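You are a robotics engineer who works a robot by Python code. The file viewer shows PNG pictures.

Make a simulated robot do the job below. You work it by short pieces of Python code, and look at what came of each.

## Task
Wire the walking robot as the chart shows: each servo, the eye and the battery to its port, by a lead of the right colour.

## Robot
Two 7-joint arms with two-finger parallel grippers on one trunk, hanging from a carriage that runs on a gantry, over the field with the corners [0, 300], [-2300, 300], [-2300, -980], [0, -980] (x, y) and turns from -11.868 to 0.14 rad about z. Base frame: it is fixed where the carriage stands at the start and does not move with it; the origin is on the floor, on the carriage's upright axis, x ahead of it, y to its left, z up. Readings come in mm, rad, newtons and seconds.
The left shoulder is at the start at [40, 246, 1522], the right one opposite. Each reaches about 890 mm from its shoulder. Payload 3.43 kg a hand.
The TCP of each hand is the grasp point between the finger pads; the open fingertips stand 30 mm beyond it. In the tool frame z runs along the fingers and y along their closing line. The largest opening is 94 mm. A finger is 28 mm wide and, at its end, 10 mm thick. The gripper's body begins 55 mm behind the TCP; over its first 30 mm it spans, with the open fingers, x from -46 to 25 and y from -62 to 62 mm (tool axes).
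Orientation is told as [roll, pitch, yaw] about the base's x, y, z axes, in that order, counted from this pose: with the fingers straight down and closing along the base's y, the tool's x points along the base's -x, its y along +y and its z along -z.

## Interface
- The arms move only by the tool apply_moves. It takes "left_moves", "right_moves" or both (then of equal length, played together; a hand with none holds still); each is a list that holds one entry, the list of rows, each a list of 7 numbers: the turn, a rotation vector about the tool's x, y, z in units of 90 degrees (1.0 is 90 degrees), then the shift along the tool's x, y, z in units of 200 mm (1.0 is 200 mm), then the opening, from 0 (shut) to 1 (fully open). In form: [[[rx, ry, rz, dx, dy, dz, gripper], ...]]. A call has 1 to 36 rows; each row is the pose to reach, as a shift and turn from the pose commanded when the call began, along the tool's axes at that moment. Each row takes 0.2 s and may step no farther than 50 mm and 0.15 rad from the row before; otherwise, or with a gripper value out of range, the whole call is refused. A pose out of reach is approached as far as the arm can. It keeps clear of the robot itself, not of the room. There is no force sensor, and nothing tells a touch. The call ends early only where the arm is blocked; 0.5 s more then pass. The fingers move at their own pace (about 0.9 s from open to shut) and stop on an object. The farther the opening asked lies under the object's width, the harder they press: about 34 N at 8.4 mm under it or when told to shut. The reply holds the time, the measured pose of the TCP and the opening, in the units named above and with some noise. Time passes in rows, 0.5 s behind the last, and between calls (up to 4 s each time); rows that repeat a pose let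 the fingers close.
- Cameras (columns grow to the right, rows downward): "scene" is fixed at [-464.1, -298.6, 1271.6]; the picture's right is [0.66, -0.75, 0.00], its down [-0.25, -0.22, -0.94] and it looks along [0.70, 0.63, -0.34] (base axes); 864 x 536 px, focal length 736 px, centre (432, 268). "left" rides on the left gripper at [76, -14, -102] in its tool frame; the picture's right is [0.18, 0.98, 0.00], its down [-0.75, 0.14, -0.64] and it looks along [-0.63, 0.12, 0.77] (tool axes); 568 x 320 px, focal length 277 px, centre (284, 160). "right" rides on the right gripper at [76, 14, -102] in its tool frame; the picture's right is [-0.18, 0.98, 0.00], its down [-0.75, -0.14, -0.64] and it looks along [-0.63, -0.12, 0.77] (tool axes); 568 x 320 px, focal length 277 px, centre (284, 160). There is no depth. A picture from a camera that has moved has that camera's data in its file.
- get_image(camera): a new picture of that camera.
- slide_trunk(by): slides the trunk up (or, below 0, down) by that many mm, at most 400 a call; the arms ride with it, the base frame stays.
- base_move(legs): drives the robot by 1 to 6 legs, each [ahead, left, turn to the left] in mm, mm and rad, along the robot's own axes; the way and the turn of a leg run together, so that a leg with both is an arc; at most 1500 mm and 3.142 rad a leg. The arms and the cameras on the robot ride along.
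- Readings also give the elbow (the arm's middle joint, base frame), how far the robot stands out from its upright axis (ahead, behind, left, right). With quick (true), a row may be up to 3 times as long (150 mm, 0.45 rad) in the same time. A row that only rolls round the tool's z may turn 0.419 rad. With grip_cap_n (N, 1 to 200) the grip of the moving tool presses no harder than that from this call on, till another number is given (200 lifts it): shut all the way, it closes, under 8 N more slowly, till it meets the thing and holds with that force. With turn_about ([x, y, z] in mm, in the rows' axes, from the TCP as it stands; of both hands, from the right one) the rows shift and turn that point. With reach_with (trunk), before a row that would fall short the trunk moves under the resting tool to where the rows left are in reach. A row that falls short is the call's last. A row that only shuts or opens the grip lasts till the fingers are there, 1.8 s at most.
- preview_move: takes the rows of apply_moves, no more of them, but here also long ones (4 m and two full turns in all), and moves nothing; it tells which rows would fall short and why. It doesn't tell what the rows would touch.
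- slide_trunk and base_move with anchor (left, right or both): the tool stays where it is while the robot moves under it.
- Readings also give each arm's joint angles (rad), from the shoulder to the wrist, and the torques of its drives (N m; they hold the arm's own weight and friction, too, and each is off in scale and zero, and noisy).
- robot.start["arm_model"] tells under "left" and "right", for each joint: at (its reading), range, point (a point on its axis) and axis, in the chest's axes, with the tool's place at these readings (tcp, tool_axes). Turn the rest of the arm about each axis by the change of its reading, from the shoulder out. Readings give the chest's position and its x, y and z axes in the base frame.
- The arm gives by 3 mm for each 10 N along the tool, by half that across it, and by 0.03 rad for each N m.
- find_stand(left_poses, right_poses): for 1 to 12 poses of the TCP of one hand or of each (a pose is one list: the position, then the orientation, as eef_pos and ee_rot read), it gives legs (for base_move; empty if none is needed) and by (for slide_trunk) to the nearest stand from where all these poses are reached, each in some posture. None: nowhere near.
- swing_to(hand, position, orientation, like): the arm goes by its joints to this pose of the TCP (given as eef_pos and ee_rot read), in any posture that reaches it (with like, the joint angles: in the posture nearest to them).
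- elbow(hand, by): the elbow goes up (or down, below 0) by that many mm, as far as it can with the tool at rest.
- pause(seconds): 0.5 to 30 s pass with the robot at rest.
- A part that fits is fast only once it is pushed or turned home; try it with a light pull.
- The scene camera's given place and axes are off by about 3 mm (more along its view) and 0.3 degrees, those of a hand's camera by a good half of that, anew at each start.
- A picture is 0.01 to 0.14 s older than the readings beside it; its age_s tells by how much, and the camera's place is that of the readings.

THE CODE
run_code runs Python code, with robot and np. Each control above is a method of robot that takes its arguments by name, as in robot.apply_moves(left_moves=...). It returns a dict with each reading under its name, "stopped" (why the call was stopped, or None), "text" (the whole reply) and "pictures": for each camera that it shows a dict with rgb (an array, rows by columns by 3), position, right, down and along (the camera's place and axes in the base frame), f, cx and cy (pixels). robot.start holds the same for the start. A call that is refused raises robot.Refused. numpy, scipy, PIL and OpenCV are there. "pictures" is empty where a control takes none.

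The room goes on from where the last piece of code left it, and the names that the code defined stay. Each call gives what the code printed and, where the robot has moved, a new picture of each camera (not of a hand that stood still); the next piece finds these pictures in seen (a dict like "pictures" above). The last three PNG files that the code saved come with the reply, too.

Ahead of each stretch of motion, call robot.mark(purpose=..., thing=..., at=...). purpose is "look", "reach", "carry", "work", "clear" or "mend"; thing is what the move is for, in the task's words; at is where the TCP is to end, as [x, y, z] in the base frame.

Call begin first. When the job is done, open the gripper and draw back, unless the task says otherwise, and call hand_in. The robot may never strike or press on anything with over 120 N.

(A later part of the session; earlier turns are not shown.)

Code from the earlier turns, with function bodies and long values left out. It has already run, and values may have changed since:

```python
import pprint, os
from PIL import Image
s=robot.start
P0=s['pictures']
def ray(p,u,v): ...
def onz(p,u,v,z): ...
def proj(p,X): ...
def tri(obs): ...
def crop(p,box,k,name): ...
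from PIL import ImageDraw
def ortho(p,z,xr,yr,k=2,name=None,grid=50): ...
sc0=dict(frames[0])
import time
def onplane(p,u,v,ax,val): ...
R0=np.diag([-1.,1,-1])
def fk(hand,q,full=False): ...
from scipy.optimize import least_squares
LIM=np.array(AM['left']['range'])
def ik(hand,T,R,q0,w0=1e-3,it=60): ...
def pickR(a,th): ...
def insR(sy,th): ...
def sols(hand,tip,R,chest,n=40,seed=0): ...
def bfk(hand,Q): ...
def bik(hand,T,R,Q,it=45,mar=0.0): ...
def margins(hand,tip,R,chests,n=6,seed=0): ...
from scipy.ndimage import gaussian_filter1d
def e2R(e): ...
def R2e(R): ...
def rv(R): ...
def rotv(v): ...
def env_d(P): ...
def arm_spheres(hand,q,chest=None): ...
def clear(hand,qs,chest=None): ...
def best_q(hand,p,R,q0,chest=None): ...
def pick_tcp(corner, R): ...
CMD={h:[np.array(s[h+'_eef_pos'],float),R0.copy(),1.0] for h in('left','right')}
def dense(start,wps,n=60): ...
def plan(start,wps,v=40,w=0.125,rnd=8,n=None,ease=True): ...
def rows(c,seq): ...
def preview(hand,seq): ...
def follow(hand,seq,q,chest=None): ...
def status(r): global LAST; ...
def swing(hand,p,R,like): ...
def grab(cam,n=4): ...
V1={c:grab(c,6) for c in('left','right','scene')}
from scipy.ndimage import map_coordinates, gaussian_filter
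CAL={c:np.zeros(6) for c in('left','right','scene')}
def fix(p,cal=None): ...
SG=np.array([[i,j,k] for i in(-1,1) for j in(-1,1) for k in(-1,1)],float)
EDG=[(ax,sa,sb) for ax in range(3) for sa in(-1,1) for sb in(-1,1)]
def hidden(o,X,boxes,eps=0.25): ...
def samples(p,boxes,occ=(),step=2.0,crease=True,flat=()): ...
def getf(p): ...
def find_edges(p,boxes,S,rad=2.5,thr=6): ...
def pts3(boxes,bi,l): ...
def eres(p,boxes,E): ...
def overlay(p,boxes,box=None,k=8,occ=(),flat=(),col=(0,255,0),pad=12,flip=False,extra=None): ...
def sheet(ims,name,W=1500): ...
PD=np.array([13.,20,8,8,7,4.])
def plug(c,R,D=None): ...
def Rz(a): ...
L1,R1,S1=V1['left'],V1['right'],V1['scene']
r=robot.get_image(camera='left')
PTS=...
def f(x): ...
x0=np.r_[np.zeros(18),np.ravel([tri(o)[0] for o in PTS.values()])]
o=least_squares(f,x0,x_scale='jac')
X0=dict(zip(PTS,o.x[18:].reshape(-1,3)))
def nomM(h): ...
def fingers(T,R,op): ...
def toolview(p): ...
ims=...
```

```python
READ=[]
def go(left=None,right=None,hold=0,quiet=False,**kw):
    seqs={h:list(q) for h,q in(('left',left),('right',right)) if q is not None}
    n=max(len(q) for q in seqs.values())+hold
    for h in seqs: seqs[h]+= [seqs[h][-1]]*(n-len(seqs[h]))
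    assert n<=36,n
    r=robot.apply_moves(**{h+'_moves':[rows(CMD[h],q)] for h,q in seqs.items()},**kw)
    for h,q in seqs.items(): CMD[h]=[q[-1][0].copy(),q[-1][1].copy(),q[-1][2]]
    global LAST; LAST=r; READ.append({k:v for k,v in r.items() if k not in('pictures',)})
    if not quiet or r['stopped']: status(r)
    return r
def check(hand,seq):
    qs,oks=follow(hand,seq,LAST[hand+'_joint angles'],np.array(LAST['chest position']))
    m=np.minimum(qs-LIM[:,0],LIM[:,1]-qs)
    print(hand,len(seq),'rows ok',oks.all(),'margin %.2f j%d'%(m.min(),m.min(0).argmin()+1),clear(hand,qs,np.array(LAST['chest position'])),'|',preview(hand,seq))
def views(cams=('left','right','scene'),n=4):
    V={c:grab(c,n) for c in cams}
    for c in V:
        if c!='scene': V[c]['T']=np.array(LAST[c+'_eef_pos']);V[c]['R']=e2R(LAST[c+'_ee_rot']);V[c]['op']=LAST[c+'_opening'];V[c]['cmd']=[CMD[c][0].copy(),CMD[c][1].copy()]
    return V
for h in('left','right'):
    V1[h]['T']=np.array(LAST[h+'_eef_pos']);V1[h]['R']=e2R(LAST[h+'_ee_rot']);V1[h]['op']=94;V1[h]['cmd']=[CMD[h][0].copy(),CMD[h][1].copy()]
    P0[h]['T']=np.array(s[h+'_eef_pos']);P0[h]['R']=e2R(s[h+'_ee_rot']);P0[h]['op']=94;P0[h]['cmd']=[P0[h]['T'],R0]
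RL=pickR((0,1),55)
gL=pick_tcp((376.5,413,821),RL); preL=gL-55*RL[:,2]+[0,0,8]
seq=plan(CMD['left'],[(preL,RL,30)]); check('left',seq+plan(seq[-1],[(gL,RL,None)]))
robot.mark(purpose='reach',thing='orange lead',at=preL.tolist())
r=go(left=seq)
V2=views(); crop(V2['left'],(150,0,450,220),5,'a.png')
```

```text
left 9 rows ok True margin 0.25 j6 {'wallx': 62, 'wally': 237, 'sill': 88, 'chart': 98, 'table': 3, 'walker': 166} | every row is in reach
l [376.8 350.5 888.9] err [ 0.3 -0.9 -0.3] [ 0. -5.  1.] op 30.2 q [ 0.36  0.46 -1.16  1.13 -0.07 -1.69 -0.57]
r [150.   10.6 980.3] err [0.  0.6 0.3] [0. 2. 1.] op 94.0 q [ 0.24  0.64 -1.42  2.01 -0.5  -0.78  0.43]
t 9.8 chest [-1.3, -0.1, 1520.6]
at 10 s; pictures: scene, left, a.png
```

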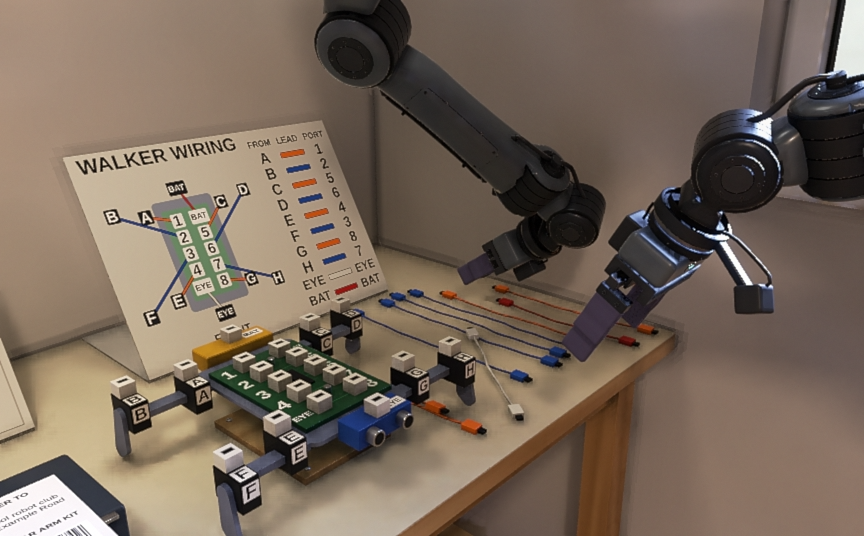

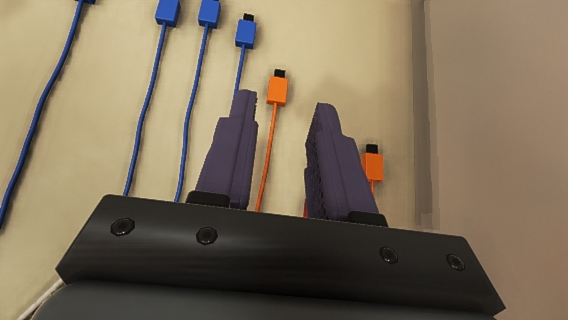

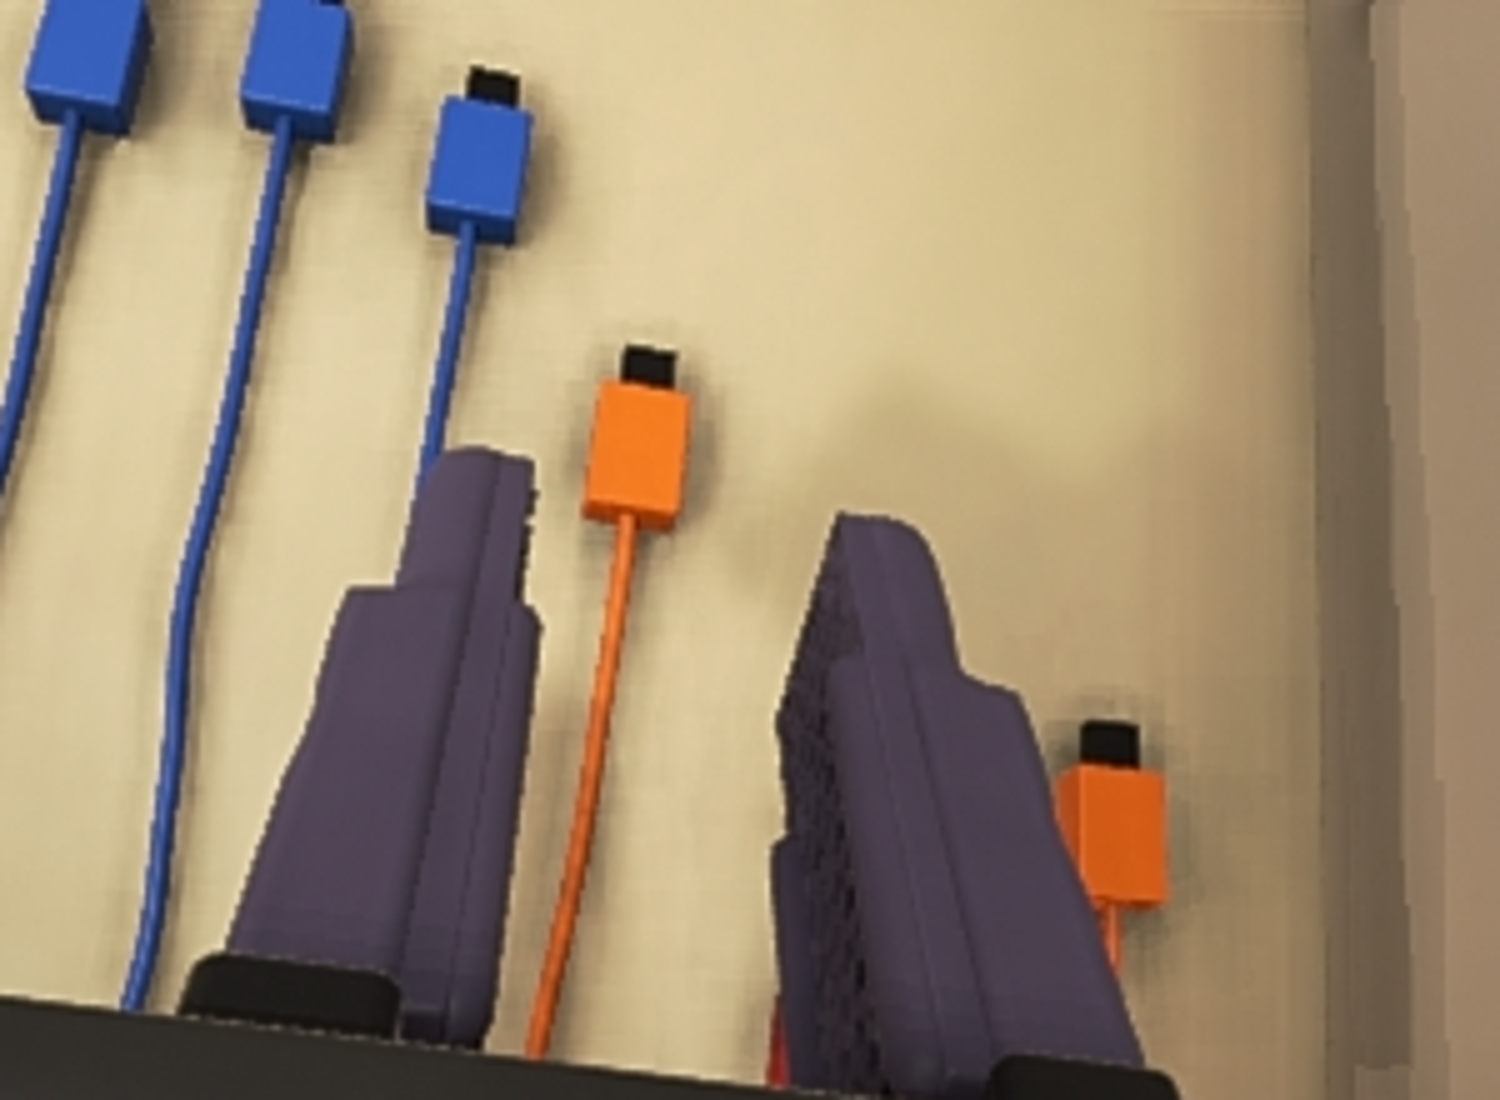

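```python
def tool_from_cam(p):
    t,M=nomM(p['cam']); Mw=np.column_stack([p['right'],p['down'],p['along']]); U,_,V=np.linalg.svd(Mw@M.T); R=U@V
    return np.array(p['position'])-R@t,R
for h in('left','right'):
    for V in(P0,V1,V2):
        p=V[h];T,R=tool_from_cam(p); print(h,'cam-read',(T-p['T']).round(2),(rv(R@p['R'].T)*1000).round(1),' cam-cmd',(T-p['cmd'][0]).round(2),(rv(R@p['cmd'][1].T)*1000).round(1))
# sockets: rough from the scene picture
SLOT={'B':(122.7,380.5),'A':(185.5,363.3),'C':(309.7,316.7),'D':(340.3,299.7),'F':(228.3,451.3),'E':(277,416.3),'G':(403.3,355.5),'H':(449.7,340.3),'bat':(230.5,328.3),'eye':(377.3,398.5),
 '1':(243.7,356),'2':(261.3,365.7),'3':(279.7,375.3),'4':(298.7,385.3),'EYE':(319.3,395.7),'BAT':(279.3,342.3),'5':(296.7,351),'6':(315,360),'7':(334,369.3),'8':(354.5,379)}
ISPORT=lambda k:(k.isdigit() or k in('EYE','BAT'))
SK={k:onz(fix(sc0),*uv,898.5 if ISPORT(k) else 908.5) for k,uv in SLOT.items()}
for k,v in SK.items(): print(k,v)
SD=np.array([18,18,14,9.5,5.]) # socket w(x),d(y),h ; slot w,d
def socket(c,D=None,yaw=0):
    D=SD if D is None else D; R=Rz(yaw)
    return [(np.array(c)-[0,0,D[2]/2],R,D[:3]/2),(np.array(c)+[0,0,0.01],R,np.array([D[3]/2,D[4]/2,0.01]))]
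B=[b for k in SK for b in socket(SK[k])]
overlay(fix(sc0),B,(100,285,480,480),4.2,flat=tuple(range(1,40,2))).save('a.png')
overlay(fix(R1),B,(310,70,568,180),6,flat=tuple(range(1,40,2)),flip=True).save('b.png')
```

```text
left cam-read [ 0.8  -0.48 -0.61] [-0.   0.2  0.1]  cam-cmd [ 0.8  -0.48 -0.61] [-0.   0.2 -0.9]
left cam-read [ 0.52 -0.9  -0.75] [ 0.2 -0.3  1.1]  cam-cmd [ 1.12 -0.5  -0.85] [-2.7  1.4 -0.9]
left cam-read [ 0.75 -1.04 -0.8 ] [-1.8  2.3 -0.5]  cam-cmd [ 1.05 -1.94 -1.12] [-1.7 -2.3  0.8]
right cam-read [ 0.3  -2.09  1.16] [-2.  -1.6  2.8]  cam-cmd [ 0.3  -2.09  1.16] [-1.  -0.6  2.8]
right cam-read [-1.16 -1.95 -0.45] [-2.   1.  -0.2]  cam-cmd [-1.06 -1.35 -0.15] [-1.6  2.8  1. ]
right cam-read [-1.15 -1.95 -0.36] [-2.   1.  -0.3]  cam-cmd [-1.15 -1.35 -0.06] [-1.6  2.8  0.9]
B [-180.53  377.56  908.5 ]
A [-117.85  363.88  908.5 ]
C [ 49.2  361.38 908.5 ]
D [110.59 374.51 908.5 ]
F [-181.58  189.42  908.5 ]
E [-119.11  204.24  908.5 ]
G [ 48.82 203.01 908.5 ]
H [111.36 190.03 908.5 ]
bat [-34.5  404.72 908.5 ]
eye [-34.66 157.97 908.5 ]
1 [-55.57 349.51 898.5 ]
2 [-56.64 315.47 898.5 ]
3 [-56.95 282.76 898.5 ]
4 [-57.37 250.56 898.5 ]
EYE [-57.23 218.19 898.5 ]
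BAT [ -7.49 348.29 898.5 ]
5 [ -8.48 315.13 898.5 ]
6 [ -9.24 282.3  898.5 ]
7 [ -9.92 249.99 898.5 ]
8 [-10.12 217.47 898.5 ]
at 10 s; pictures: a.png, b.png
```

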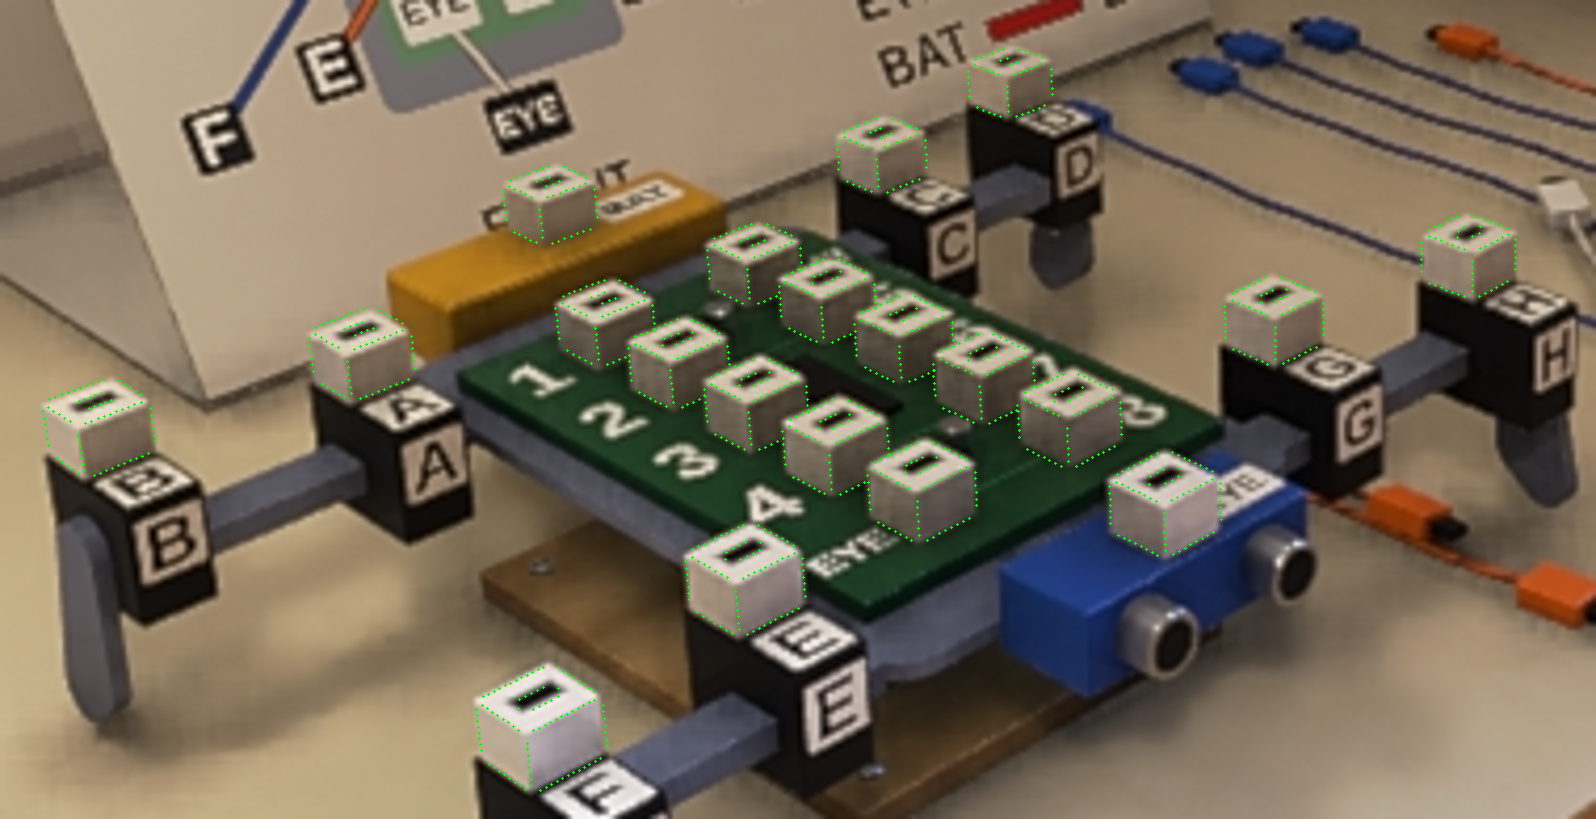

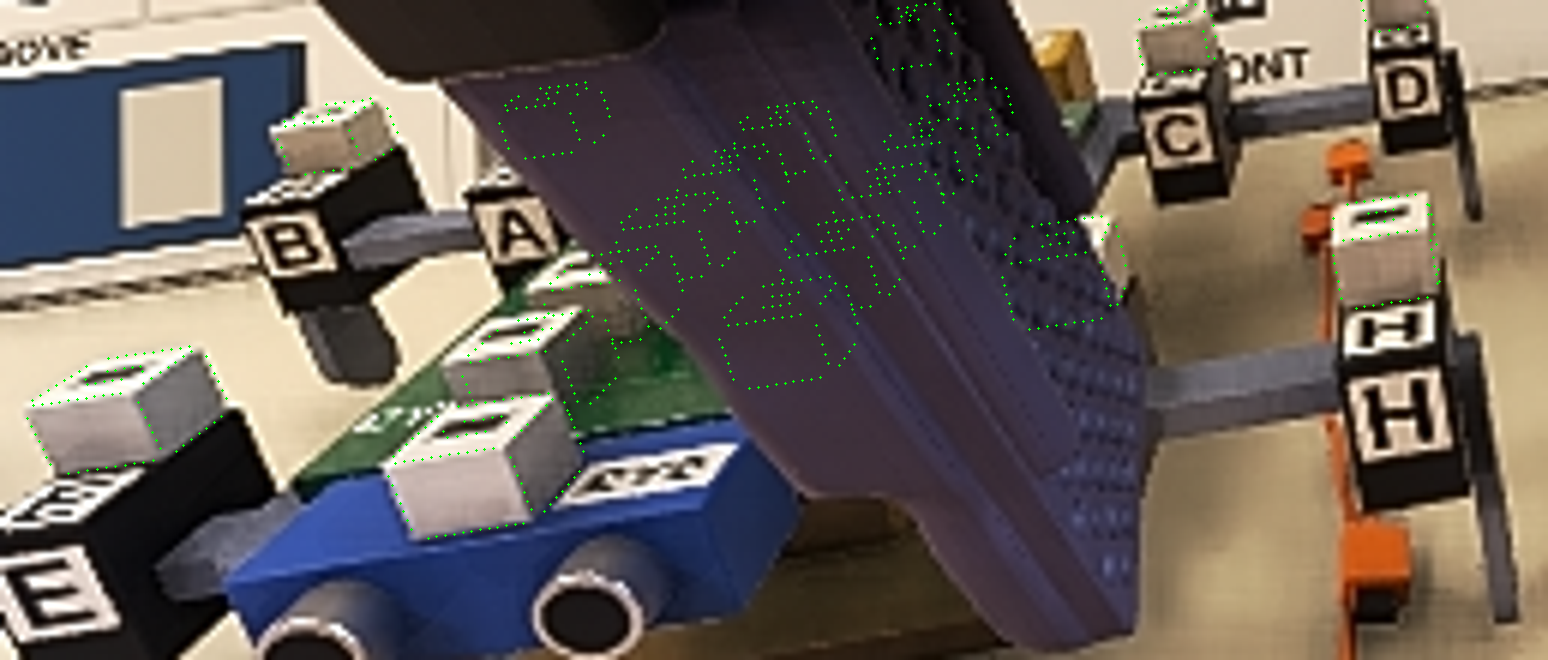

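```python
class Pars:
    def __init__(s): s.v={};s.m={};s.sd={}
    def add(s,k,v,sd,m=None): v=np.atleast_1d(np.array(v,float)); s.v[k]=v.copy(); s.m[k]=v.copy() if m is None else np.atleast_1d(np.array(m,float))*np.ones(len(v)); s.sd[k]=np.ones(len(v))*sd
def solve(P,terms,keys,iters=4):
    # terms: list of (fn(v)->res, keys used); Gauss-Newton with Cauchy weights
    idx={};n=0
    for k in keys: idx[k]=np.arange(n,n+len(P.v[k])); n+=len(P.v[k])
    for it in range(iters):
        H=np.zeros((n,n));g=np.zeros(n)
        for k in keys: H[idx[k],idx[k]]+=1/P.sd[k]**2; g[idx[k]]+=(P.v[k]-P.m[k])/P.sd[k]**2
        for fn,ks,rob in terms:
            r0=fn(P.v)
            if len(r0)==0: continue
            ii=[];J=[]
            for k in ks:
                if k not in idx: continue
                for j in range(len(P.v[k])):
                    h=min(P.sd[k][j],1)*1e-3; P.v[k][j]+=h; J.append((fn(P.v)-r0)/h); P.v[k][j]-=h; ii.append(idx[k][j])
            if not ii: continue
            J=np.array(J).T; w=1/(1+(r0/rob)**2) if rob else np.ones(len(r0))
            H[np.ix_(ii,ii)]+=J.T@(J*w[:,None]); g[ii]+=J.T@(r0*w)
        d=-np.linalg.solve(H,g)
        for k in keys: P.v[k]+=d[idx[k]]
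    C=np.linalg.inv(H); return {k:np.sqrt(np.diag(C)[idx[k]]) for k in keys}
def sock_pos(v):
    cx,cy,yaw,zS,zP,zb,ze,ax,ay,bx,by,yb,ye,col,pit,py=v['W']; o={}
    for k,sx,sy in(('A',-1,1),('C',1,1),('E',-1,-1),('G',1,-1)): o[k]=(sx*ax,sy*ay,zS)
    for k,sx,sy in(('B',-1,1),('D',1,1),('F',-1,-1),('H',1,-1)): o[k]=(sx*bx,sy*by,zS)
    o['bat']=(0,yb,zb);o['eye']=(0,ye,ze)
    for i,k in enumerate(['1','2','3','4','EYE']): o[k]=(-col,py+(2-i)*pit,zP)
    for i,k in enumerate(['BAT','5','6','7','8']): o[k]=(col,py+(2-i)*pit,zP)
    R=Rz(yaw); return {k:R@np.array(x)+[cx,cy,0] for k,x in o.items()}
PA=Pars()
PA.add('W',[-35,283,0,908.5,900,908.5,908.5,84,79.5,146,93.5,122,-125,23.5,32.5,0],[10,10,.05,10,10,10,10,5,5,5,5,5,5,5,5,3])
PA.add('SD',SD,2);PA.add('PD',[14,20,8,8.5,8,4],2);PA.add('zt',820,10)
for c in CAL: PA.add('cal_'+c,CAL[c],[3,3,5,.005,.005,.005] if c=='scene' else [1.5]*3+[.003]*3,m=0)
def vcam(p,v):
    c=v['cal_'+p['cam']]; 
    return fix(p,c+v['d_'+p['id']] if p['cam']!='scene' else c)
def hand_occ(p,T=None,R=None,op=None):
    T,R=tool_from_cam(p) if T is None else (T,R); op=p['op'] if op is None else op
    out=[(c,Rr,h+1.2) for c,Rr,h in fingers(T,R,op)]
    out+=[(T+R@[0,sg*(op/2+9),-49],R,np.array([18,11,7.])) for sg in(-1,1)]
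    return out+[(T+R@[0,0,-78],R,np.array([26,58,24.]))]
PL={'o380f':(376.6,416.3,0),'redf':(412.5,329.5,0),'o456f':(453.7,368.2,0),'o456n':(463.5,116.5,np.pi),'redn':(410,117.7,np.pi),'on1':(93,141.5,np.pi),'on2':(97,199.5,np.pi),'b230n':(226,170.7,np.pi)}
for n,uv,yaw in[('b350f',(415.3,293.3),0),('b320f',(398,296.7),0),('b290f',(387.5,303),0),('b290n',(549.5,361),np.pi),('b320n',(558,352.3),np.pi),('b350n',(577.5,347.5),np.pi),('o380n',(585.3,339.3),np.pi)]:
    PL[n]=(*onz(fix(sc0),*uv,824)[:2],yaw)
for n,v in PL.items(): PA.add('p_'+n,v,[5,5,.1])
VIEWS=[]
def addview(p,id,plugs=(),socks=(),occ=None):
    p['id']=id;p['plugs']=list(plugs);p['socks']=list(socks)
    p['occ']=(hand_occ(p) if p['cam']!='scene' else [])+(occ or [])
    if p['cam']!='scene': PA.add('d_'+id,np.zeros(6),[.6]*3+[.0015]*3)
    VIEWS.append(p)
addview(sc0,'sc0',PL,SK)
addview(P0['left'],'l0',['o380f','redf','o456f','o456n','redn','b350f'])
addview(P0['right'],'r0',['redf','o456f','o456n','redn','o380n'])
addview(L1,'l1',['o380f','redf','o456f'])
addview(R1,'r1',['on1','on2','b230n','b290n','b320n','b350n','o380n','redn','o456n','b290f','b320f','b350f'],['H','eye','E','EYE','B','C'])
addview(V2['left'],'l2',['o380f','o456f','b350f','b320f','b290f'])
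def vboxes(p,v):
    B=[];fl=[]
    if p['socks']:
        sp=sock_pos(v)
        for k in p['socks']: B+=socket(sp[k],v['SD'],v['W'][2]); fl.append(len(B)-1)
    for n in p['plugs']:
        x,y,a=v['p_'+n]; B+=plug(np.array([x,y,v['zt'][0]+v['PD'][2]/2]),Rz(a),v['PD'])
    return B,tuple(fl)
def vterm(p,rad):
    B,fl=vboxes(p,PA.v); q=vcam(p,PA.v); getf(p); q['F']=p['F']
    E=find_edges(q,B,samples(q,B,p['occ'],flat=fl),rad); p['E']=E
    ks=['cal_'+p['cam'],'d_'+p['id']]+(['W','SD'] if p['socks'] else [])+(['PD','zt'] if p['plugs'] else [])+['p_'+n for n in p['plugs']]
    return (lambda v:eres(vcam(p,v),vboxes(p,v)[0],E)/0.35,ks,1.5)
def BA(rads=(3,2.5,2,1.5,1.2),extra=()):
    for rad in rads:
        T=[vterm(p,rad) for p in VIEWS]; sd=solve(PA,T+list(extra),list(PA.v),2)
    for p,t in zip(VIEWS,T): r=t[0](PA.v)*0.35; print(p['id'],len(r),'rms %.2f'%np.sqrt(np.mean(r**2)), (PA.v['d_'+p['id']]*[1,1,1,1e3,1e3,1e3]).round(1) if p['cam']!='scene' else '')
    for c in CAL: CAL[c]=PA.v['cal_'+c].copy(); print(c,CAL[c]*[1,1,1,1e3,1e3,1e3],sd['cal_'+c]*[1,1,1,1e3,1e3,1e3])
    for k in('W','SD','PD','zt'): print(k,PA.v[k],sd[k])
    return sd
t0=time.time(); sd=BA(); print(time.time()-t0)
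for n in PL: print(n,PA.v['p_'+n],sd['p_'+n])
ims=[]
for p,n in[(V2['left'],'o380f'),(V2['left'],'b350f'),(V2['left'],'o456f'),(L1,'redf'),(R1,'on1'),(R1,'b230n'),(sc0,'on1'),(sc0,'b230n'),(sc0,'o380f')]:
    x,y,a=PA.v['p_'+n]; ims.append(overlay(vcam(p,PA.v),plug(np.array([x,y,PA.v['zt'][0]+PA.v['PD'][2]/2]),Rz(a),PA.v['PD']),k=10,pad=5,occ=p['occ']))
sheet(ims,'a.png')
```

```text
sc0 1349 rms 0.26 
l0 170 rms 0.22 [-0.1 -0.2 -0.2  0.8  0.3 -1.1]
r0 134 rms 0.19 [ 0.1 -0.1  0.1  0.7 -0.7  1.3]
l1 172 rms 0.20 [-0.3  0.1 -0.1 -0.1 -0.3  0.3]
r1 599 rms 0.32 [-0.3  0.1 -0.1 -0.5  0.4 -0.9]
l2 262 rms 0.20 [ 0.4 -0.3 -0.  -0.2  0.1  0.6]
left [ 0.27 -2.41 -1.82  1.95  0.34 -0.7 ] [0.76 0.72 0.91 2.03 1.74 1.52]
right [-1.85 -0.25 -0.41  0.97 -1.37  1.59] [0.67 0.85 0.86 1.29 1.53 1.23]
scene [-2.12  5.17 -1.15  0.61 -1.3   0.62] [1.52 0.85 1.7  0.3  1.37 0.54]
W [ -35.14  283.09   -0.    907.8   899.98  907.88  907.96   84.22   78.88  146.29   92.94  120.98 -124.92   24.04   32.04   -2.94] [0.71 0.77 0.   0.92 0.92 0.93 0.92 0.17 0.17 0.28 0.19 0.36 0.27 0.06 0.07 0.09]
SD [17.82 18.05 14.03 10.48  5.12] [0.06 0.08 0.05 0.2  0.13]
PD [13.67 19.78  7.09  8.07  7.87  3.41] [0.05 0.07 0.06 0.1  0.08 0.13]
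zt [820.05] [0.99]
13.18822979927063
o380f [376.1  416.17  -0.01] [0.63 0.61 0.01]
redf [412.02 329.14  -0.01] [0.64 0.54 0.01]
o456f [453.03 367.78   0.04] [0.7  0.58 0.01]
o456n [462.41 117.1    3.18] [0.68 0.58 0.01]
redn [409.37 118.43   3.13] [0.61 0.56 0.01]
on1 [ 92.76 142.15   3.23] [0.57 0.63 0.01]
on2 [ 96.46 201.23   3.16] [0.56 0.66 0.02]
b230n [225.5  171.49   3.13] [0.5  0.57 0.02]
b350f [346.21 460.36  -0.01] [0.64 0.67 0.01]
b320f [316.19 472.47  -0.  ] [0.63 0.7  0.01]
b290f [285.99 466.61   0.01] [0.62 0.7  0.01]
b290n [285.59 165.56   3.14] [0.52 0.55 0.02]
b320n [315.73 171.61   3.15] [0.53 0.55 0.02]
b350n [345.82 159.52   3.13] [0.56 0.55 0.02]
o380n [375.75 165.29   3.14] [0.57 0.53 0.02]
at 10 s; pictures: a.png
```

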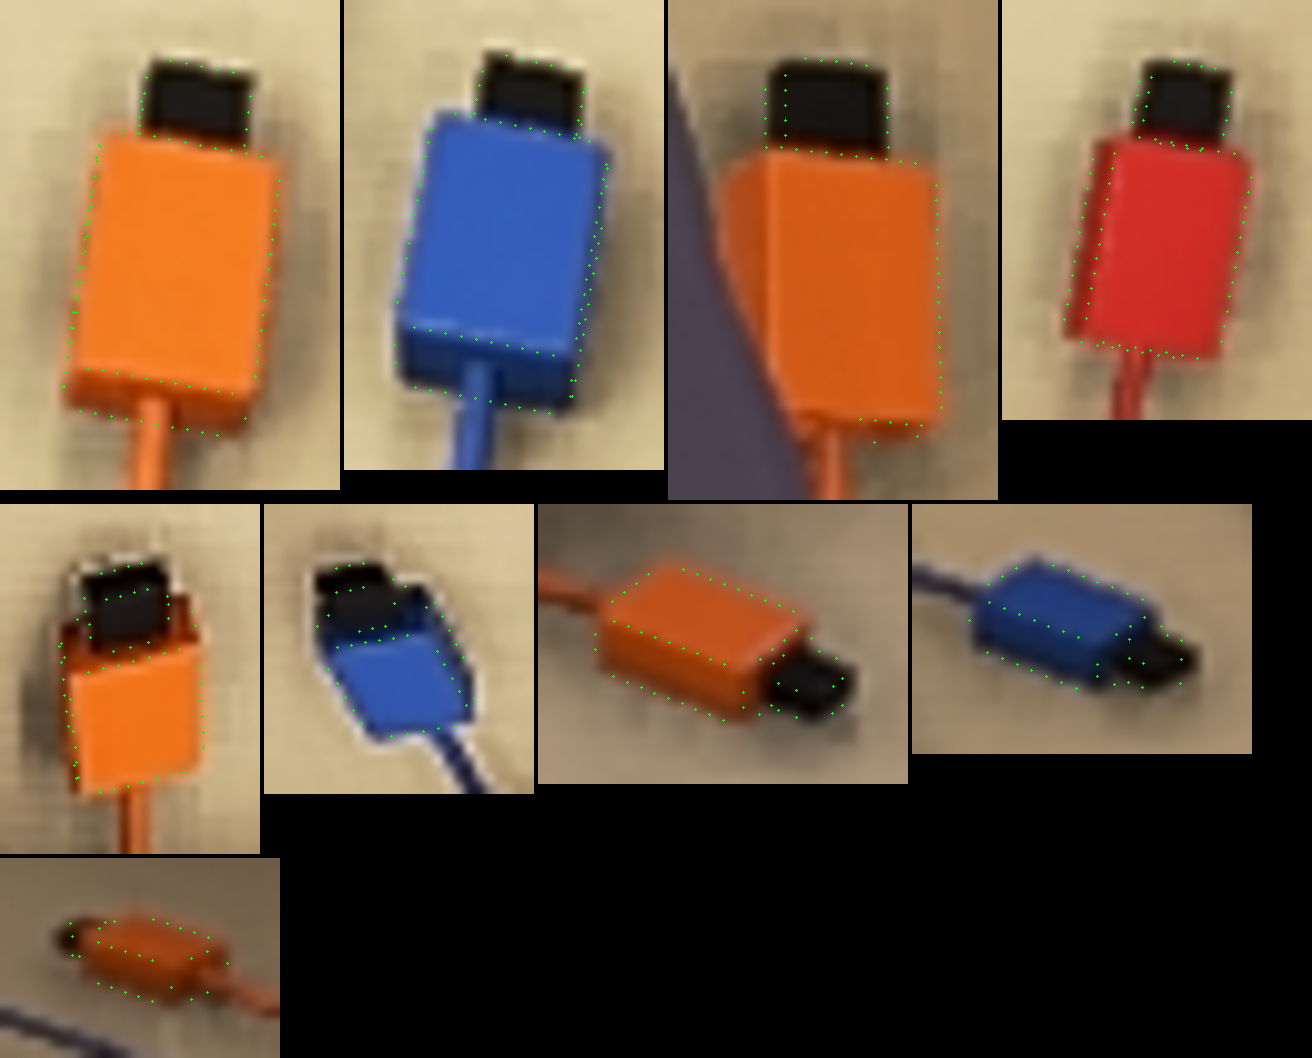

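```python
ZT=820.
def tv(p): return fix(toolview(p))
for h,pts in(('left',[(192.7,80.8,-47),(194.2,125.8,-47),(375.5,112.5,47),(357.3,150.5,47)]),('right',[(135+352/6,90+(826-724)/6,-47),(135+460/6,90+(1062-724)/6,-47),(365+(629-544)/6,55+(842-724)/6,47),(365+(618-544)/6,55+(1112-724)/6,47)])):
    print(h,[onplane(tv(V1[h]),u,v,1,y).round(1) for u,v,y in pts])
def pick_pose(x,y,yaw,th=55,c=8.5,gap=0.7):
    a=Rz(yaw)[:,1]; R=pickR(a,th)
    return np.array([x,y,ZT+gap])+a*(c-10)-R@np.array([-13,0,30.]),R
gL,RL=pick_pose(376.1,416.2,-0.01); print(gL)
seq=plan(CMD['left'],[(gL-14*RL[:,2]+[0,0,6],RL,26),(gL+[0,0,1.5],RL,None)],v=22,rnd=2); check('left',seq)
robot.mark(purpose='reach',thing='orange lead',at=gL.tolist())
r=go(left=seq)
V3=views(); crop(V3['left'],(220,50,370,200),7,'a.png'); crop(V3['scene'],(420,250,530,320),9,'b.png')
```

```text
left [array([ 15.7, -47. ,  24.6]), array([-10.8, -47. ,  25.4]), array([14.5, 47. , 26.6]), array([-12.2,  47. ,  27.6])]
right [array([ 15.5, -47. ,  25.6]), array([-10.8, -47. ,  26. ]), array([15.3, 47. , 25.8]), array([-10.6,  47. ,  26.5])]
[375.91 397.58 848.56]
left 5 rows ok True margin 0.34 j6 {'wallx': 63, 'wally': 275, 'sill': 104, 'chart': 97, 'table': 3, 'walker': 169} | every row is in reach
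l [376.6 397.9 850.4] err [0.7 0.3 0.3] [ 3. -2.  5.] op 40.0 q [ 0.38  0.44 -1.2   0.92 -0.07 -1.5  -0.56]
r [150.   10.7 980.3] err [0.  0.7 0.3] [0. 2. 1.] op 94.0 q [ 0.24  0.64 -1.42  2.01 -0.51 -0.78  0.43]
t 11.6 chest [-1.3, -0.1, 1520.6]
at 12 s; pictures: scene, left, a.png, b.png
```

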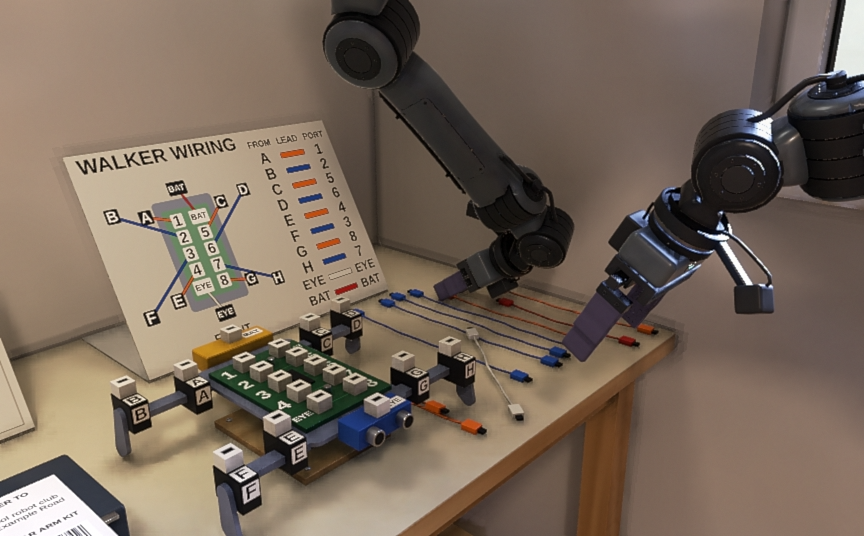

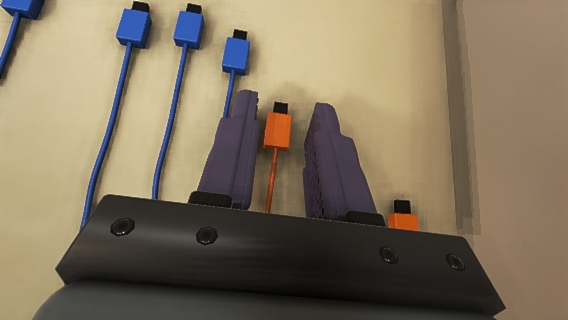

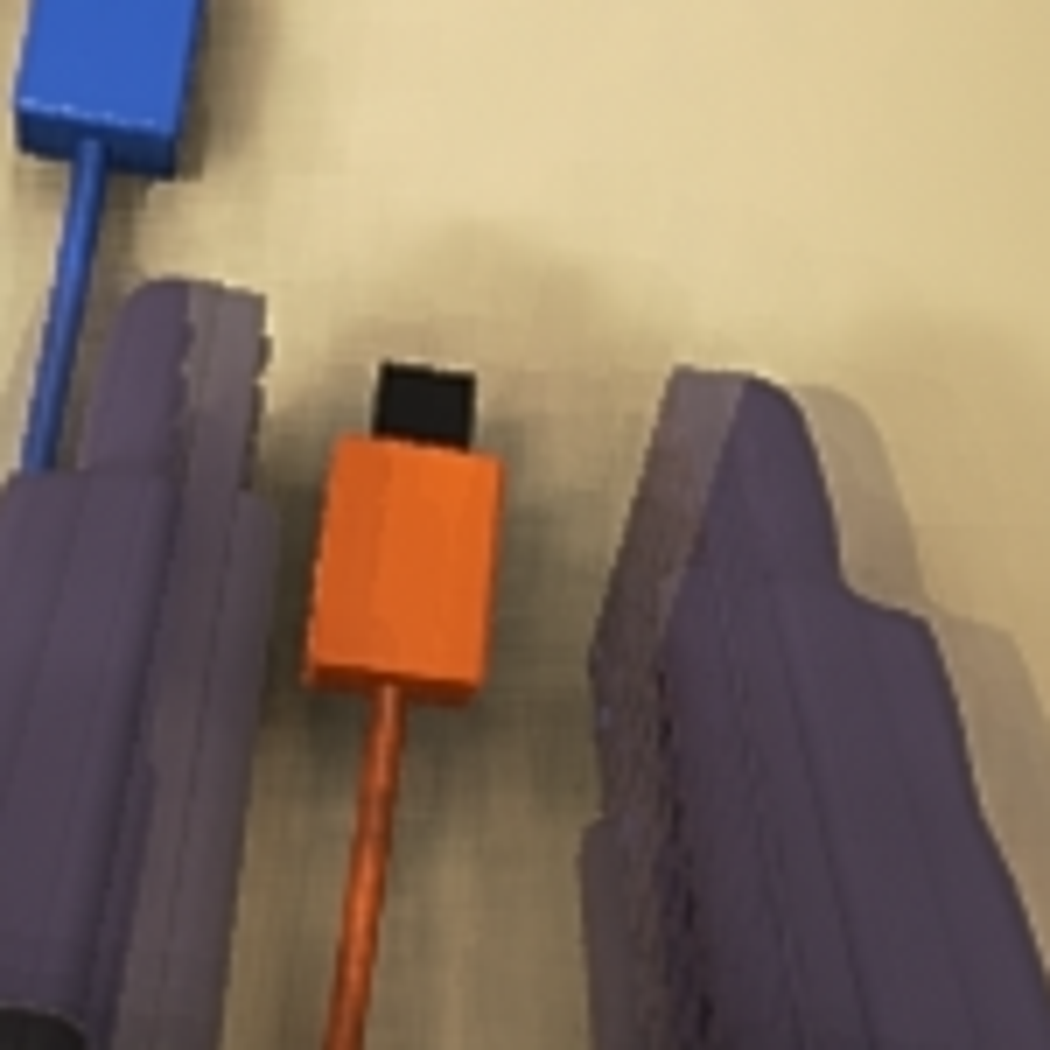

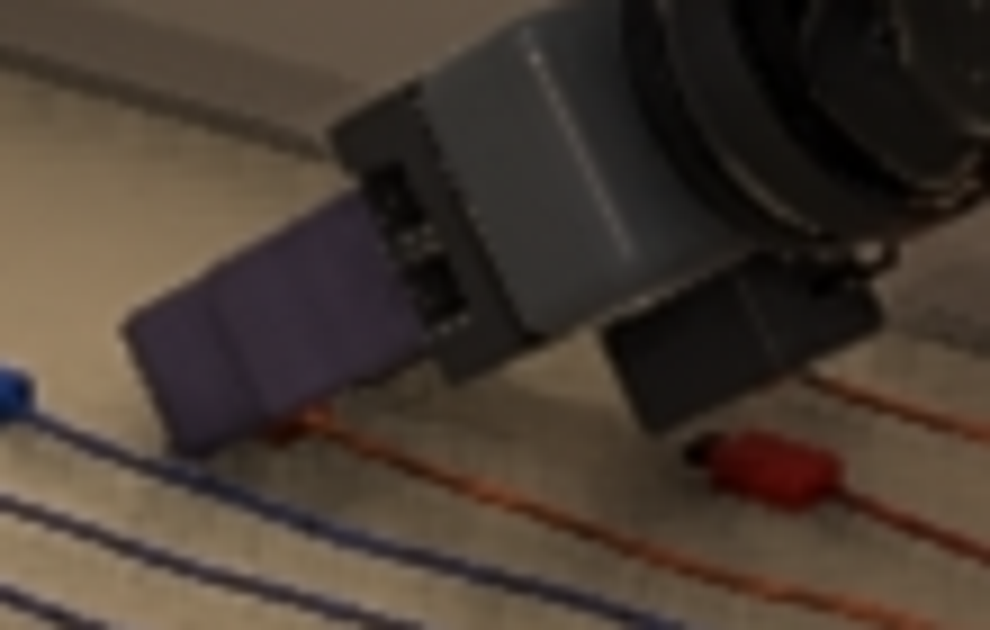

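```python
V3=views(); V3['left']['op']=26
T,R=tool_from_cam(V3['left']); print(T,V3['left']['T'],rv(R@RL.T)*1000)
addview(V3['left'],'l3',['o380f','b350f','b320f','b290f'])
sd=BA((2.5,1.5,1.2))
print(PA.v['p_o380f'])
F=[(c,Rr,h-[1,0,0]) for c,Rr,h in fingers(V3['left']['T'],V3['left']['R'],26)]
x,y,a=PA.v['p_o380f']; B=plug(np.array([x,y,PA.v['zt'][0]+3.5]),Rz(a),PA.v['PD'])
sheet([overlay(vcam(V3['left'],PA.v),F+B,(235,70,350,180),7),overlay(fix(V3['scene']),F+B,(425,260,490,310),11)],'a.png',1600)
```

```text
[377.64 398.14 849.47] [376.6 397.9 850.4] [ 5.29 -1.43  5.85]
sc0 1351 rms 0.26 
l0 169 rms 0.23 [-0.1 -0.2 -0.1  0.7  0.8 -1.4]
r0 134 rms 0.17 [ 0.  -0.1  0.   0.7 -0.8  1.4]
l1 172 rms 0.20 [-0.2 -0.2 -0.2  0.5 -0.1  0.2]
r1 600 rms 0.32 [-0.3  0.1 -0.1 -0.4  0.4 -1. ]
l2 265 rms 0.22 [ 0.5 -0.8  0.1  0.1  0.6  0. ]
l3 362 rms 0.23 [-0.1  0.9 -0.2 -0.9 -1.4  1.2]
left [ 0.63 -2.09 -2.14  1.74 -0.67 -0.17] [0.71 0.63 0.88 1.83 1.62 1.46]
right [-1.84 -0.02 -0.68  0.98 -1.44  1.75] [0.67 0.83 0.86 1.29 1.51 1.22]
scene [-2.24  4.96 -1.85  0.65 -1.24  0.68] [1.5  0.82 1.63 0.3  1.34 0.53]
W [ -35.3   283.22   -0.    908.    900.18  908.09  908.16   84.29   78.95  146.4    93.02  121.08 -125.02   24.06   32.06   -2.95] [0.68 0.75 0.   0.88 0.88 0.89 0.87 0.16 0.16 0.27 0.18 0.35 0.26 0.06 0.07 0.09]
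SD [17.84 18.06 14.03 10.49  5.13] [0.06 0.08 0.05 0.2  0.13]
PD [13.64 19.8   7.14  8.11  7.9   3.42] [0.04 0.06 0.05 0.07 0.07 0.12]
zt [820.16] [0.94]
[376.33 416.42  -0.01]
at 12 s; pictures: a.png
```

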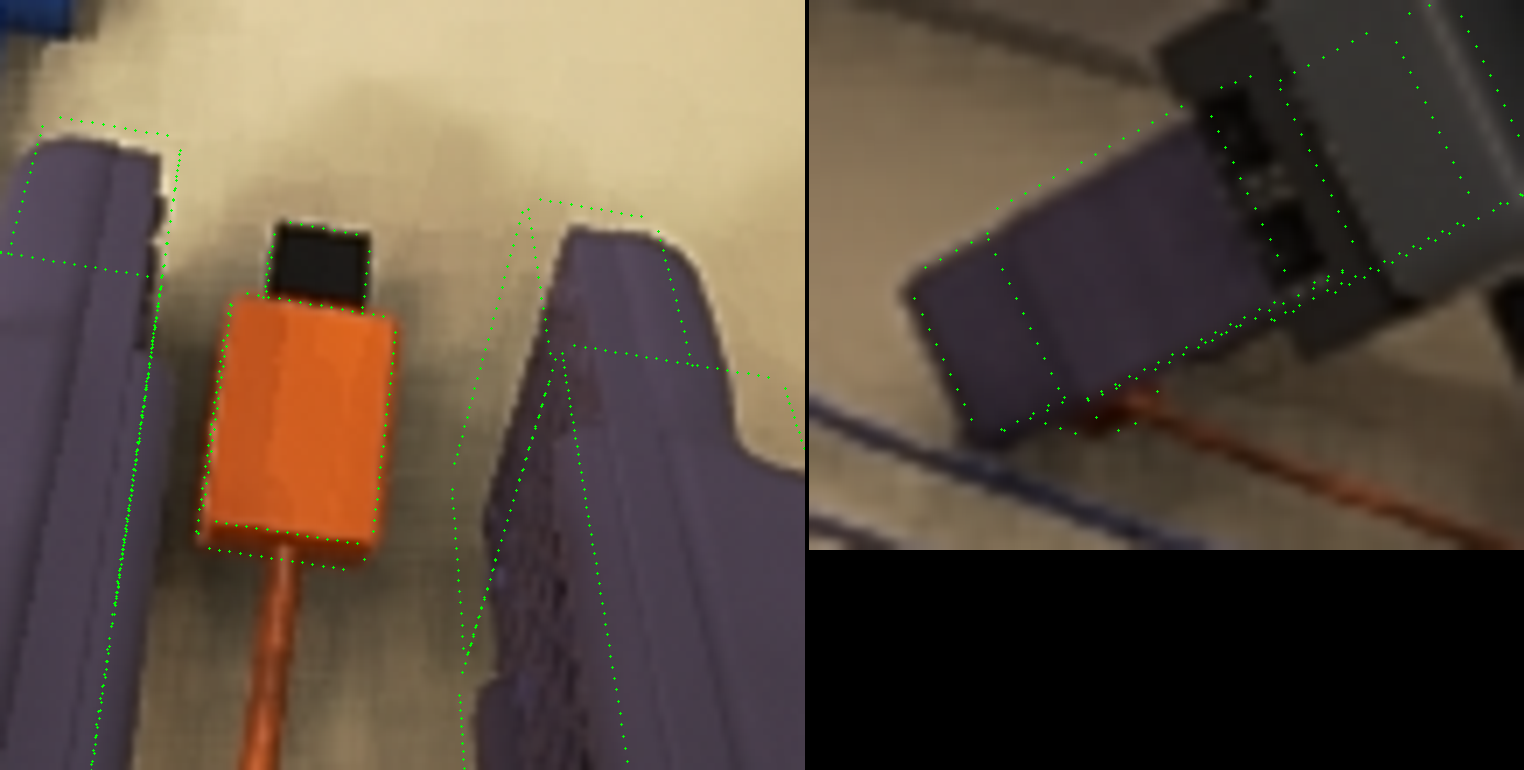

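```python
def setpose(p,T,R):
    t,M=nomM(p['cam']); p['position']=T+R@t; p['right'],p['down'],p['along']=(R@M).T
for p in VIEWS:
    if p['cam']!='scene' and 'Tc' not in p: p['Tc'],p['Rc']=tool_from_cam(p)
import copy
for mode in('cmd','cam','read'):
    for p in VIEWS:
        if p['cam']=='scene': continue
        setpose(p,*{'cmd':p['cmd'],'cam':(p['Tc'],p['Rc']),'read':(p['T'],p['R'])}[mode])
    print('==',mode); sd=BA((3,2,1.5,1.2))
    print('prior cost',sum(((PA.v[k]/PA.sd[k])**2).sum() for k in PA.v if k.startswith('d_')),PA.v['p_o380f'])
```

```text
== cmd
sc0 1350 rms 0.26 
l0 171 rms 0.22 [-0.3 -0.2  0.1  0.4  0.4 -0.9]
r0 133 rms 0.18 [-0.4  0.1 -0.   0.  -1.  -0.6]
l1 174 rms 0.22 [-0.3  0.3 -0.  -0.5 -0.4  0.3]
r1 584 rms 0.30 [ 0.2 -0.1  0.   0.4  1.   1. ]
l2 212 rms 0.32 [ 0.3 -1.5  0.7  1.4  1.2  1.8]
l3 364 rms 0.22 [ 0.5  0.9 -0.9 -0.7 -1.6 -1.3]
left [ 1.47 -3.08 -0.48  1.83 -1.65 -0.17] [0.72 0.64 0.89 1.88 1.67 1.48]
right [-1.77 -0.29  0.15  1.48 -0.01  1.67] [0.68 0.83 0.86 1.29 1.52 1.23]
scene [-2.54  5.12  1.81  0.74 -1.68  0.66] [1.51 0.82 1.63 0.3  1.36 0.55]
W [ -34.55  284.13   -0.    907.8   900.    907.91  907.93   84.02   78.71  145.95   92.73  120.71 -124.62   23.98   31.97   -2.93] [0.68 0.75 0.   0.88 0.88 0.89 0.88 0.16 0.16 0.27 0.19 0.35 0.26 0.06 0.07 0.09]
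SD [17.78 18.01 14.   10.45  5.11] [0.06 0.08 0.05 0.2  0.13]
PD [13.61 19.73  7.17  8.23  7.93  3.19] [0.04 0.06 0.05 0.07 0.07 0.12]
zt [820.21] [0.94]
prior cost 22.209467256902236 [375.78 417.08  -0.01]
== cam
sc0 1348 rms 0.26 
l0 167 rms 0.23 [-0.1 -0.2 -0.1  0.7  0.8 -1.4]
r0 134 rms 0.19 [ 0.  -0.1  0.   0.7 -0.8  1.4]
l1 170 rms 0.20 [-0.2 -0.2 -0.2  0.5 -0.2  0.2]
r1 599 rms 0.33 [-0.3  0.1 -0.1 -0.5  0.4 -1. ]
l2 265 rms 0.22 [ 0.5 -0.8  0.1  0.1  0.6  0.1]
l3 363 rms 0.24 [-0.1  0.9 -0.2 -0.9 -1.4  1.1]
left [ 0.64 -2.09 -2.14  1.76 -0.71 -0.16] [0.71 0.63 0.88 1.83 1.63 1.46]
right [-1.82 -0.02 -0.7   0.98 -1.47  1.75] [0.67 0.83 0.86 1.29 1.51 1.22]
scene [-2.22  4.95 -1.88  0.66 -1.27  0.7 ] [1.51 0.82 1.63 0.3  1.35 0.53]
W [ -35.31  283.22   -0.    908.02  900.19  908.11  908.17   84.29   78.95  146.4    93.02  121.09 -125.02   24.06   32.07   -2.95] [0.68 0.75 0.   0.88 0.88 0.89 0.87 0.16 0.16 0.27 0.18 0.35 0.26 0.06 0.07 0.09]
SD [17.84 18.06 14.04 10.49  5.14] [0.06 0.08 0.05 0.2  0.13]
PD [13.64 19.79  7.14  8.08  7.87  3.5 ] [0.04 0.06 0.05 0.07 0.07 0.12]
zt [820.18] [0.94]
prior cost 10.866515614660772 [376.33 416.42  -0.01]
== read
sc0 1347 rms 0.26 
l0 170 rms 0.23 [-0.2 -0.2  0.2  0.4  0.8 -1.2]
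r0 133 rms 0.18 [-0.4  0.2 -0.1 -0.1 -0.7 -0.1]
l1 174 rms 0.21 [-0.3 -0.2 -0.3  0.5 -0.1 -0.5]
r1 570 rms 0.30 [ 0.1 -0.2  0.   0.4  0.5  0.4]
l2 266 rms 0.22 [ 0.4 -0.3  0.  -0.4  0.   0.8]
l3 366 rms 0.23 [ 0.3  0.3 -0.2 -0.2 -0.8  1. ]
left [ 0.75 -2.56 -1.55  1.25 -0.39  0.34] [0.71 0.63 0.88 1.83 1.63 1.48]
right [-1.8  -0.   -0.18  0.97 -0.66  1.27] [0.68 0.84 0.85 1.29 1.52 1.23]
scene [-2.08  4.4   2.63  0.89 -2.05  0.8 ] [1.52 0.82 1.62 0.3  1.36 0.56]
W [ -34.13  284.1    -0.    908.7   900.92  908.84  908.85   83.93   78.67  145.78   92.69  120.6  -124.53   23.96   31.95   -2.93] [0.68 0.75 0.   0.87 0.88 0.89 0.87 0.16 0.16 0.27 0.19 0.35 0.26 0.06 0.07 0.09]
SD [17.75 18.   13.98 10.33  5.04] [0.06 0.08 0.05 0.21 0.13]
PD [13.59 19.73  7.12  8.17  7.92  3.2 ] [0.04 0.06 0.05 0.07 0.06 0.12]
zt [821.22] [0.93]
prior cost 5.84000016476013 [375.8  417.18  -0.01]
at 12 s; pictures: none, as the robot has not moved
```

```python
_plan=plan
def plan(start,wps,gat=0.0,**kw):
    # the opening is ordered in one step (at the fraction gat of the way), never in small ones
    g=[w[2] for w in wps if w[2] is not None]
    seq=_plan(start,wps,**kw); k=int(gat*len(seq))
    g1=g[-1]/94. if g else start[2]
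    return [(p,R,g1 if i>=k else start[2]) for i,(p,R,_) in enumerate(seq)]
_views=views
def views(cams=('left','right','scene'),n=4):
    V=_views(cams,n)
    for c,p in V.items():
        if c!='scene': p['Tc'],p['Rc']=tool_from_cam(p); setpose(p,p['T'],p['R'])
    return V
p=CMD['left'][0]+[-0.6,0.6,-1.4]; R=CMD['left'][1]
robot.mark(purpose='reach',thing='orange lead',at=p.tolist())
r=go(left=[(p,R,CMD['left'][2]),(p,R,0.0)],hold=1)
print(r['left_joint torques'],READ[-2]['left_joint torques'])
```

```text
l [374.6 398.  847.6] err [-0.7 -0.2 -1.1] [ 4. -0. -3.] op 12.5 q [ 0.38  0.44 -1.21  0.92 -0.07 -1.5  -0.56]
r [150.   10.5 980.2] err [0.  0.5 0.2] [0. 2. 1.] op 94.0 q [ 0.24  0.64 -1.42  2.01 -0.5  -0.78  0.43]
t 12.6 chest [-1.3, -0.2, 1520.6]
[12.17, 7.05, 0.87, 3.16, 0.55, -0.4, -0.16] [12.07, 5.77, 1.27, 3.21, 0.43, -0.59, -0.21]
at 13 s; pictures: scene, left
```

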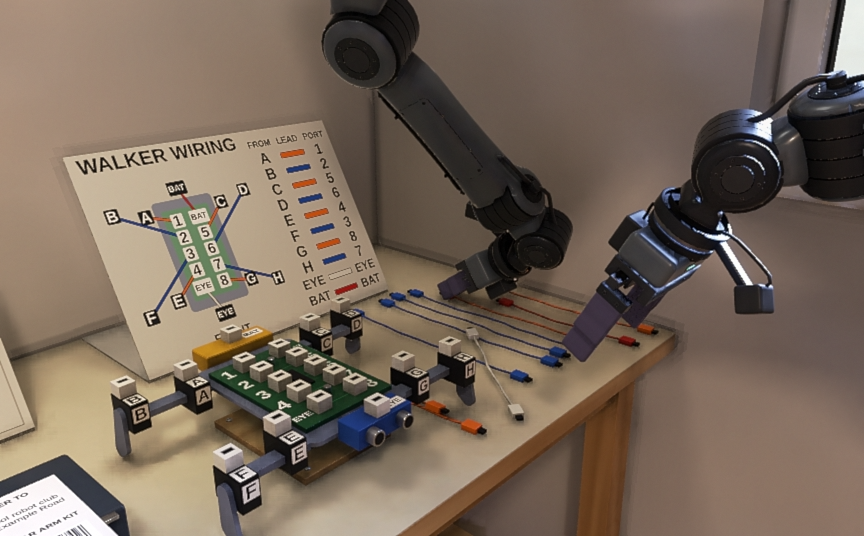

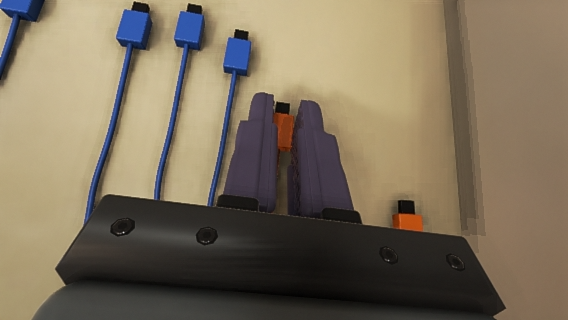

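```python
V4=views()
def fitplug(VS,c0,R0_,sd=(3,3,3,.1,.1,.1),rads=(3,2,1.5,1.2),occ=None,cam=None,show=None):
    # free 6-dof fit; sd is in the plug's own axes
    P=Pars();P.add('x',np.zeros(6),sd)
    pose=lambda v:(c0+R0_@v['x'][:3],R0_@rotv(v['x'][3:]))
    Q=[cam(p) if cam else fix(p) for p in VS]
    for rad in rads:
        T=[]
        for p,q in zip(VS,Q):
            q['F']=getf(p); B=plug(*pose(P.v)); E=find_edges(q,B,samples(q,B,occ or [],step=1.5),rad)
            T.append((lambda v,q=q,E=E:eres(q,plug(*pose(v)),E)/0.35,['x'],1.5))
        s_=solve(P,T,['x'],3)
    c,R=pose(P.v)
    if show: sheet([overlay(q,plug(c,R),k=9,pad=8,occ=occ or []) for q in Q],show)
    print('  fit',[(len(t[0](P.v)),round(float(np.sqrt(np.mean(t[0](P.v)**2))*.35),2)) if len(t[0](P.v)) else 0 for t in T],'sd',s_['x'][:3],np.degrees(s_['x'][3:]).round(1))
    return c,R
PD=PA.v['PD'].copy(); SD=PA.v['SD'].copy(); ZT=PA.v['zt'][0]
def fing(h,pad=0.0,V=None):
    T=np.array(LAST[h+'_eef_pos']);R=e2R(LAST[h+'_ee_rot']);op=LAST[h+'_opening']+1.5
    return [(c,Rr,hf+[pad-1,0,pad]) for c,Rr,hf in fingers(T,R,op)]+[(T+R@[0,0,-78],R,np.array([26,58,24.]))]
c,R=fitplug([V4['left']],np.array([376,417,ZT+3.5]),Rz(-0.01),sd=(2,2,.3,.02,.02,.1),occ=fing('left'),show='b.png')
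T=V4['left']['T'];Rt=V4['left']['R']; print(c,np.degrees(rv(R)),'in tool',Rt.T@(c-T),np.degrees(rv(R.T@Rt@pickR((0,1),55).T)))
crop(V4['left'],(220,50,370,200),7,'a.png')
```

```text
fit [(73, 0.3)] sd [0.07 0.13 0.28] [0.5 0.9 0.3]
[374.93 416.74 824.55] [-1.45 -0.58 -0.82] in tool [-8.25  0.09 28.55] [1.67 0.59 0.06]
at 13 s; pictures: b.png, a.png
```

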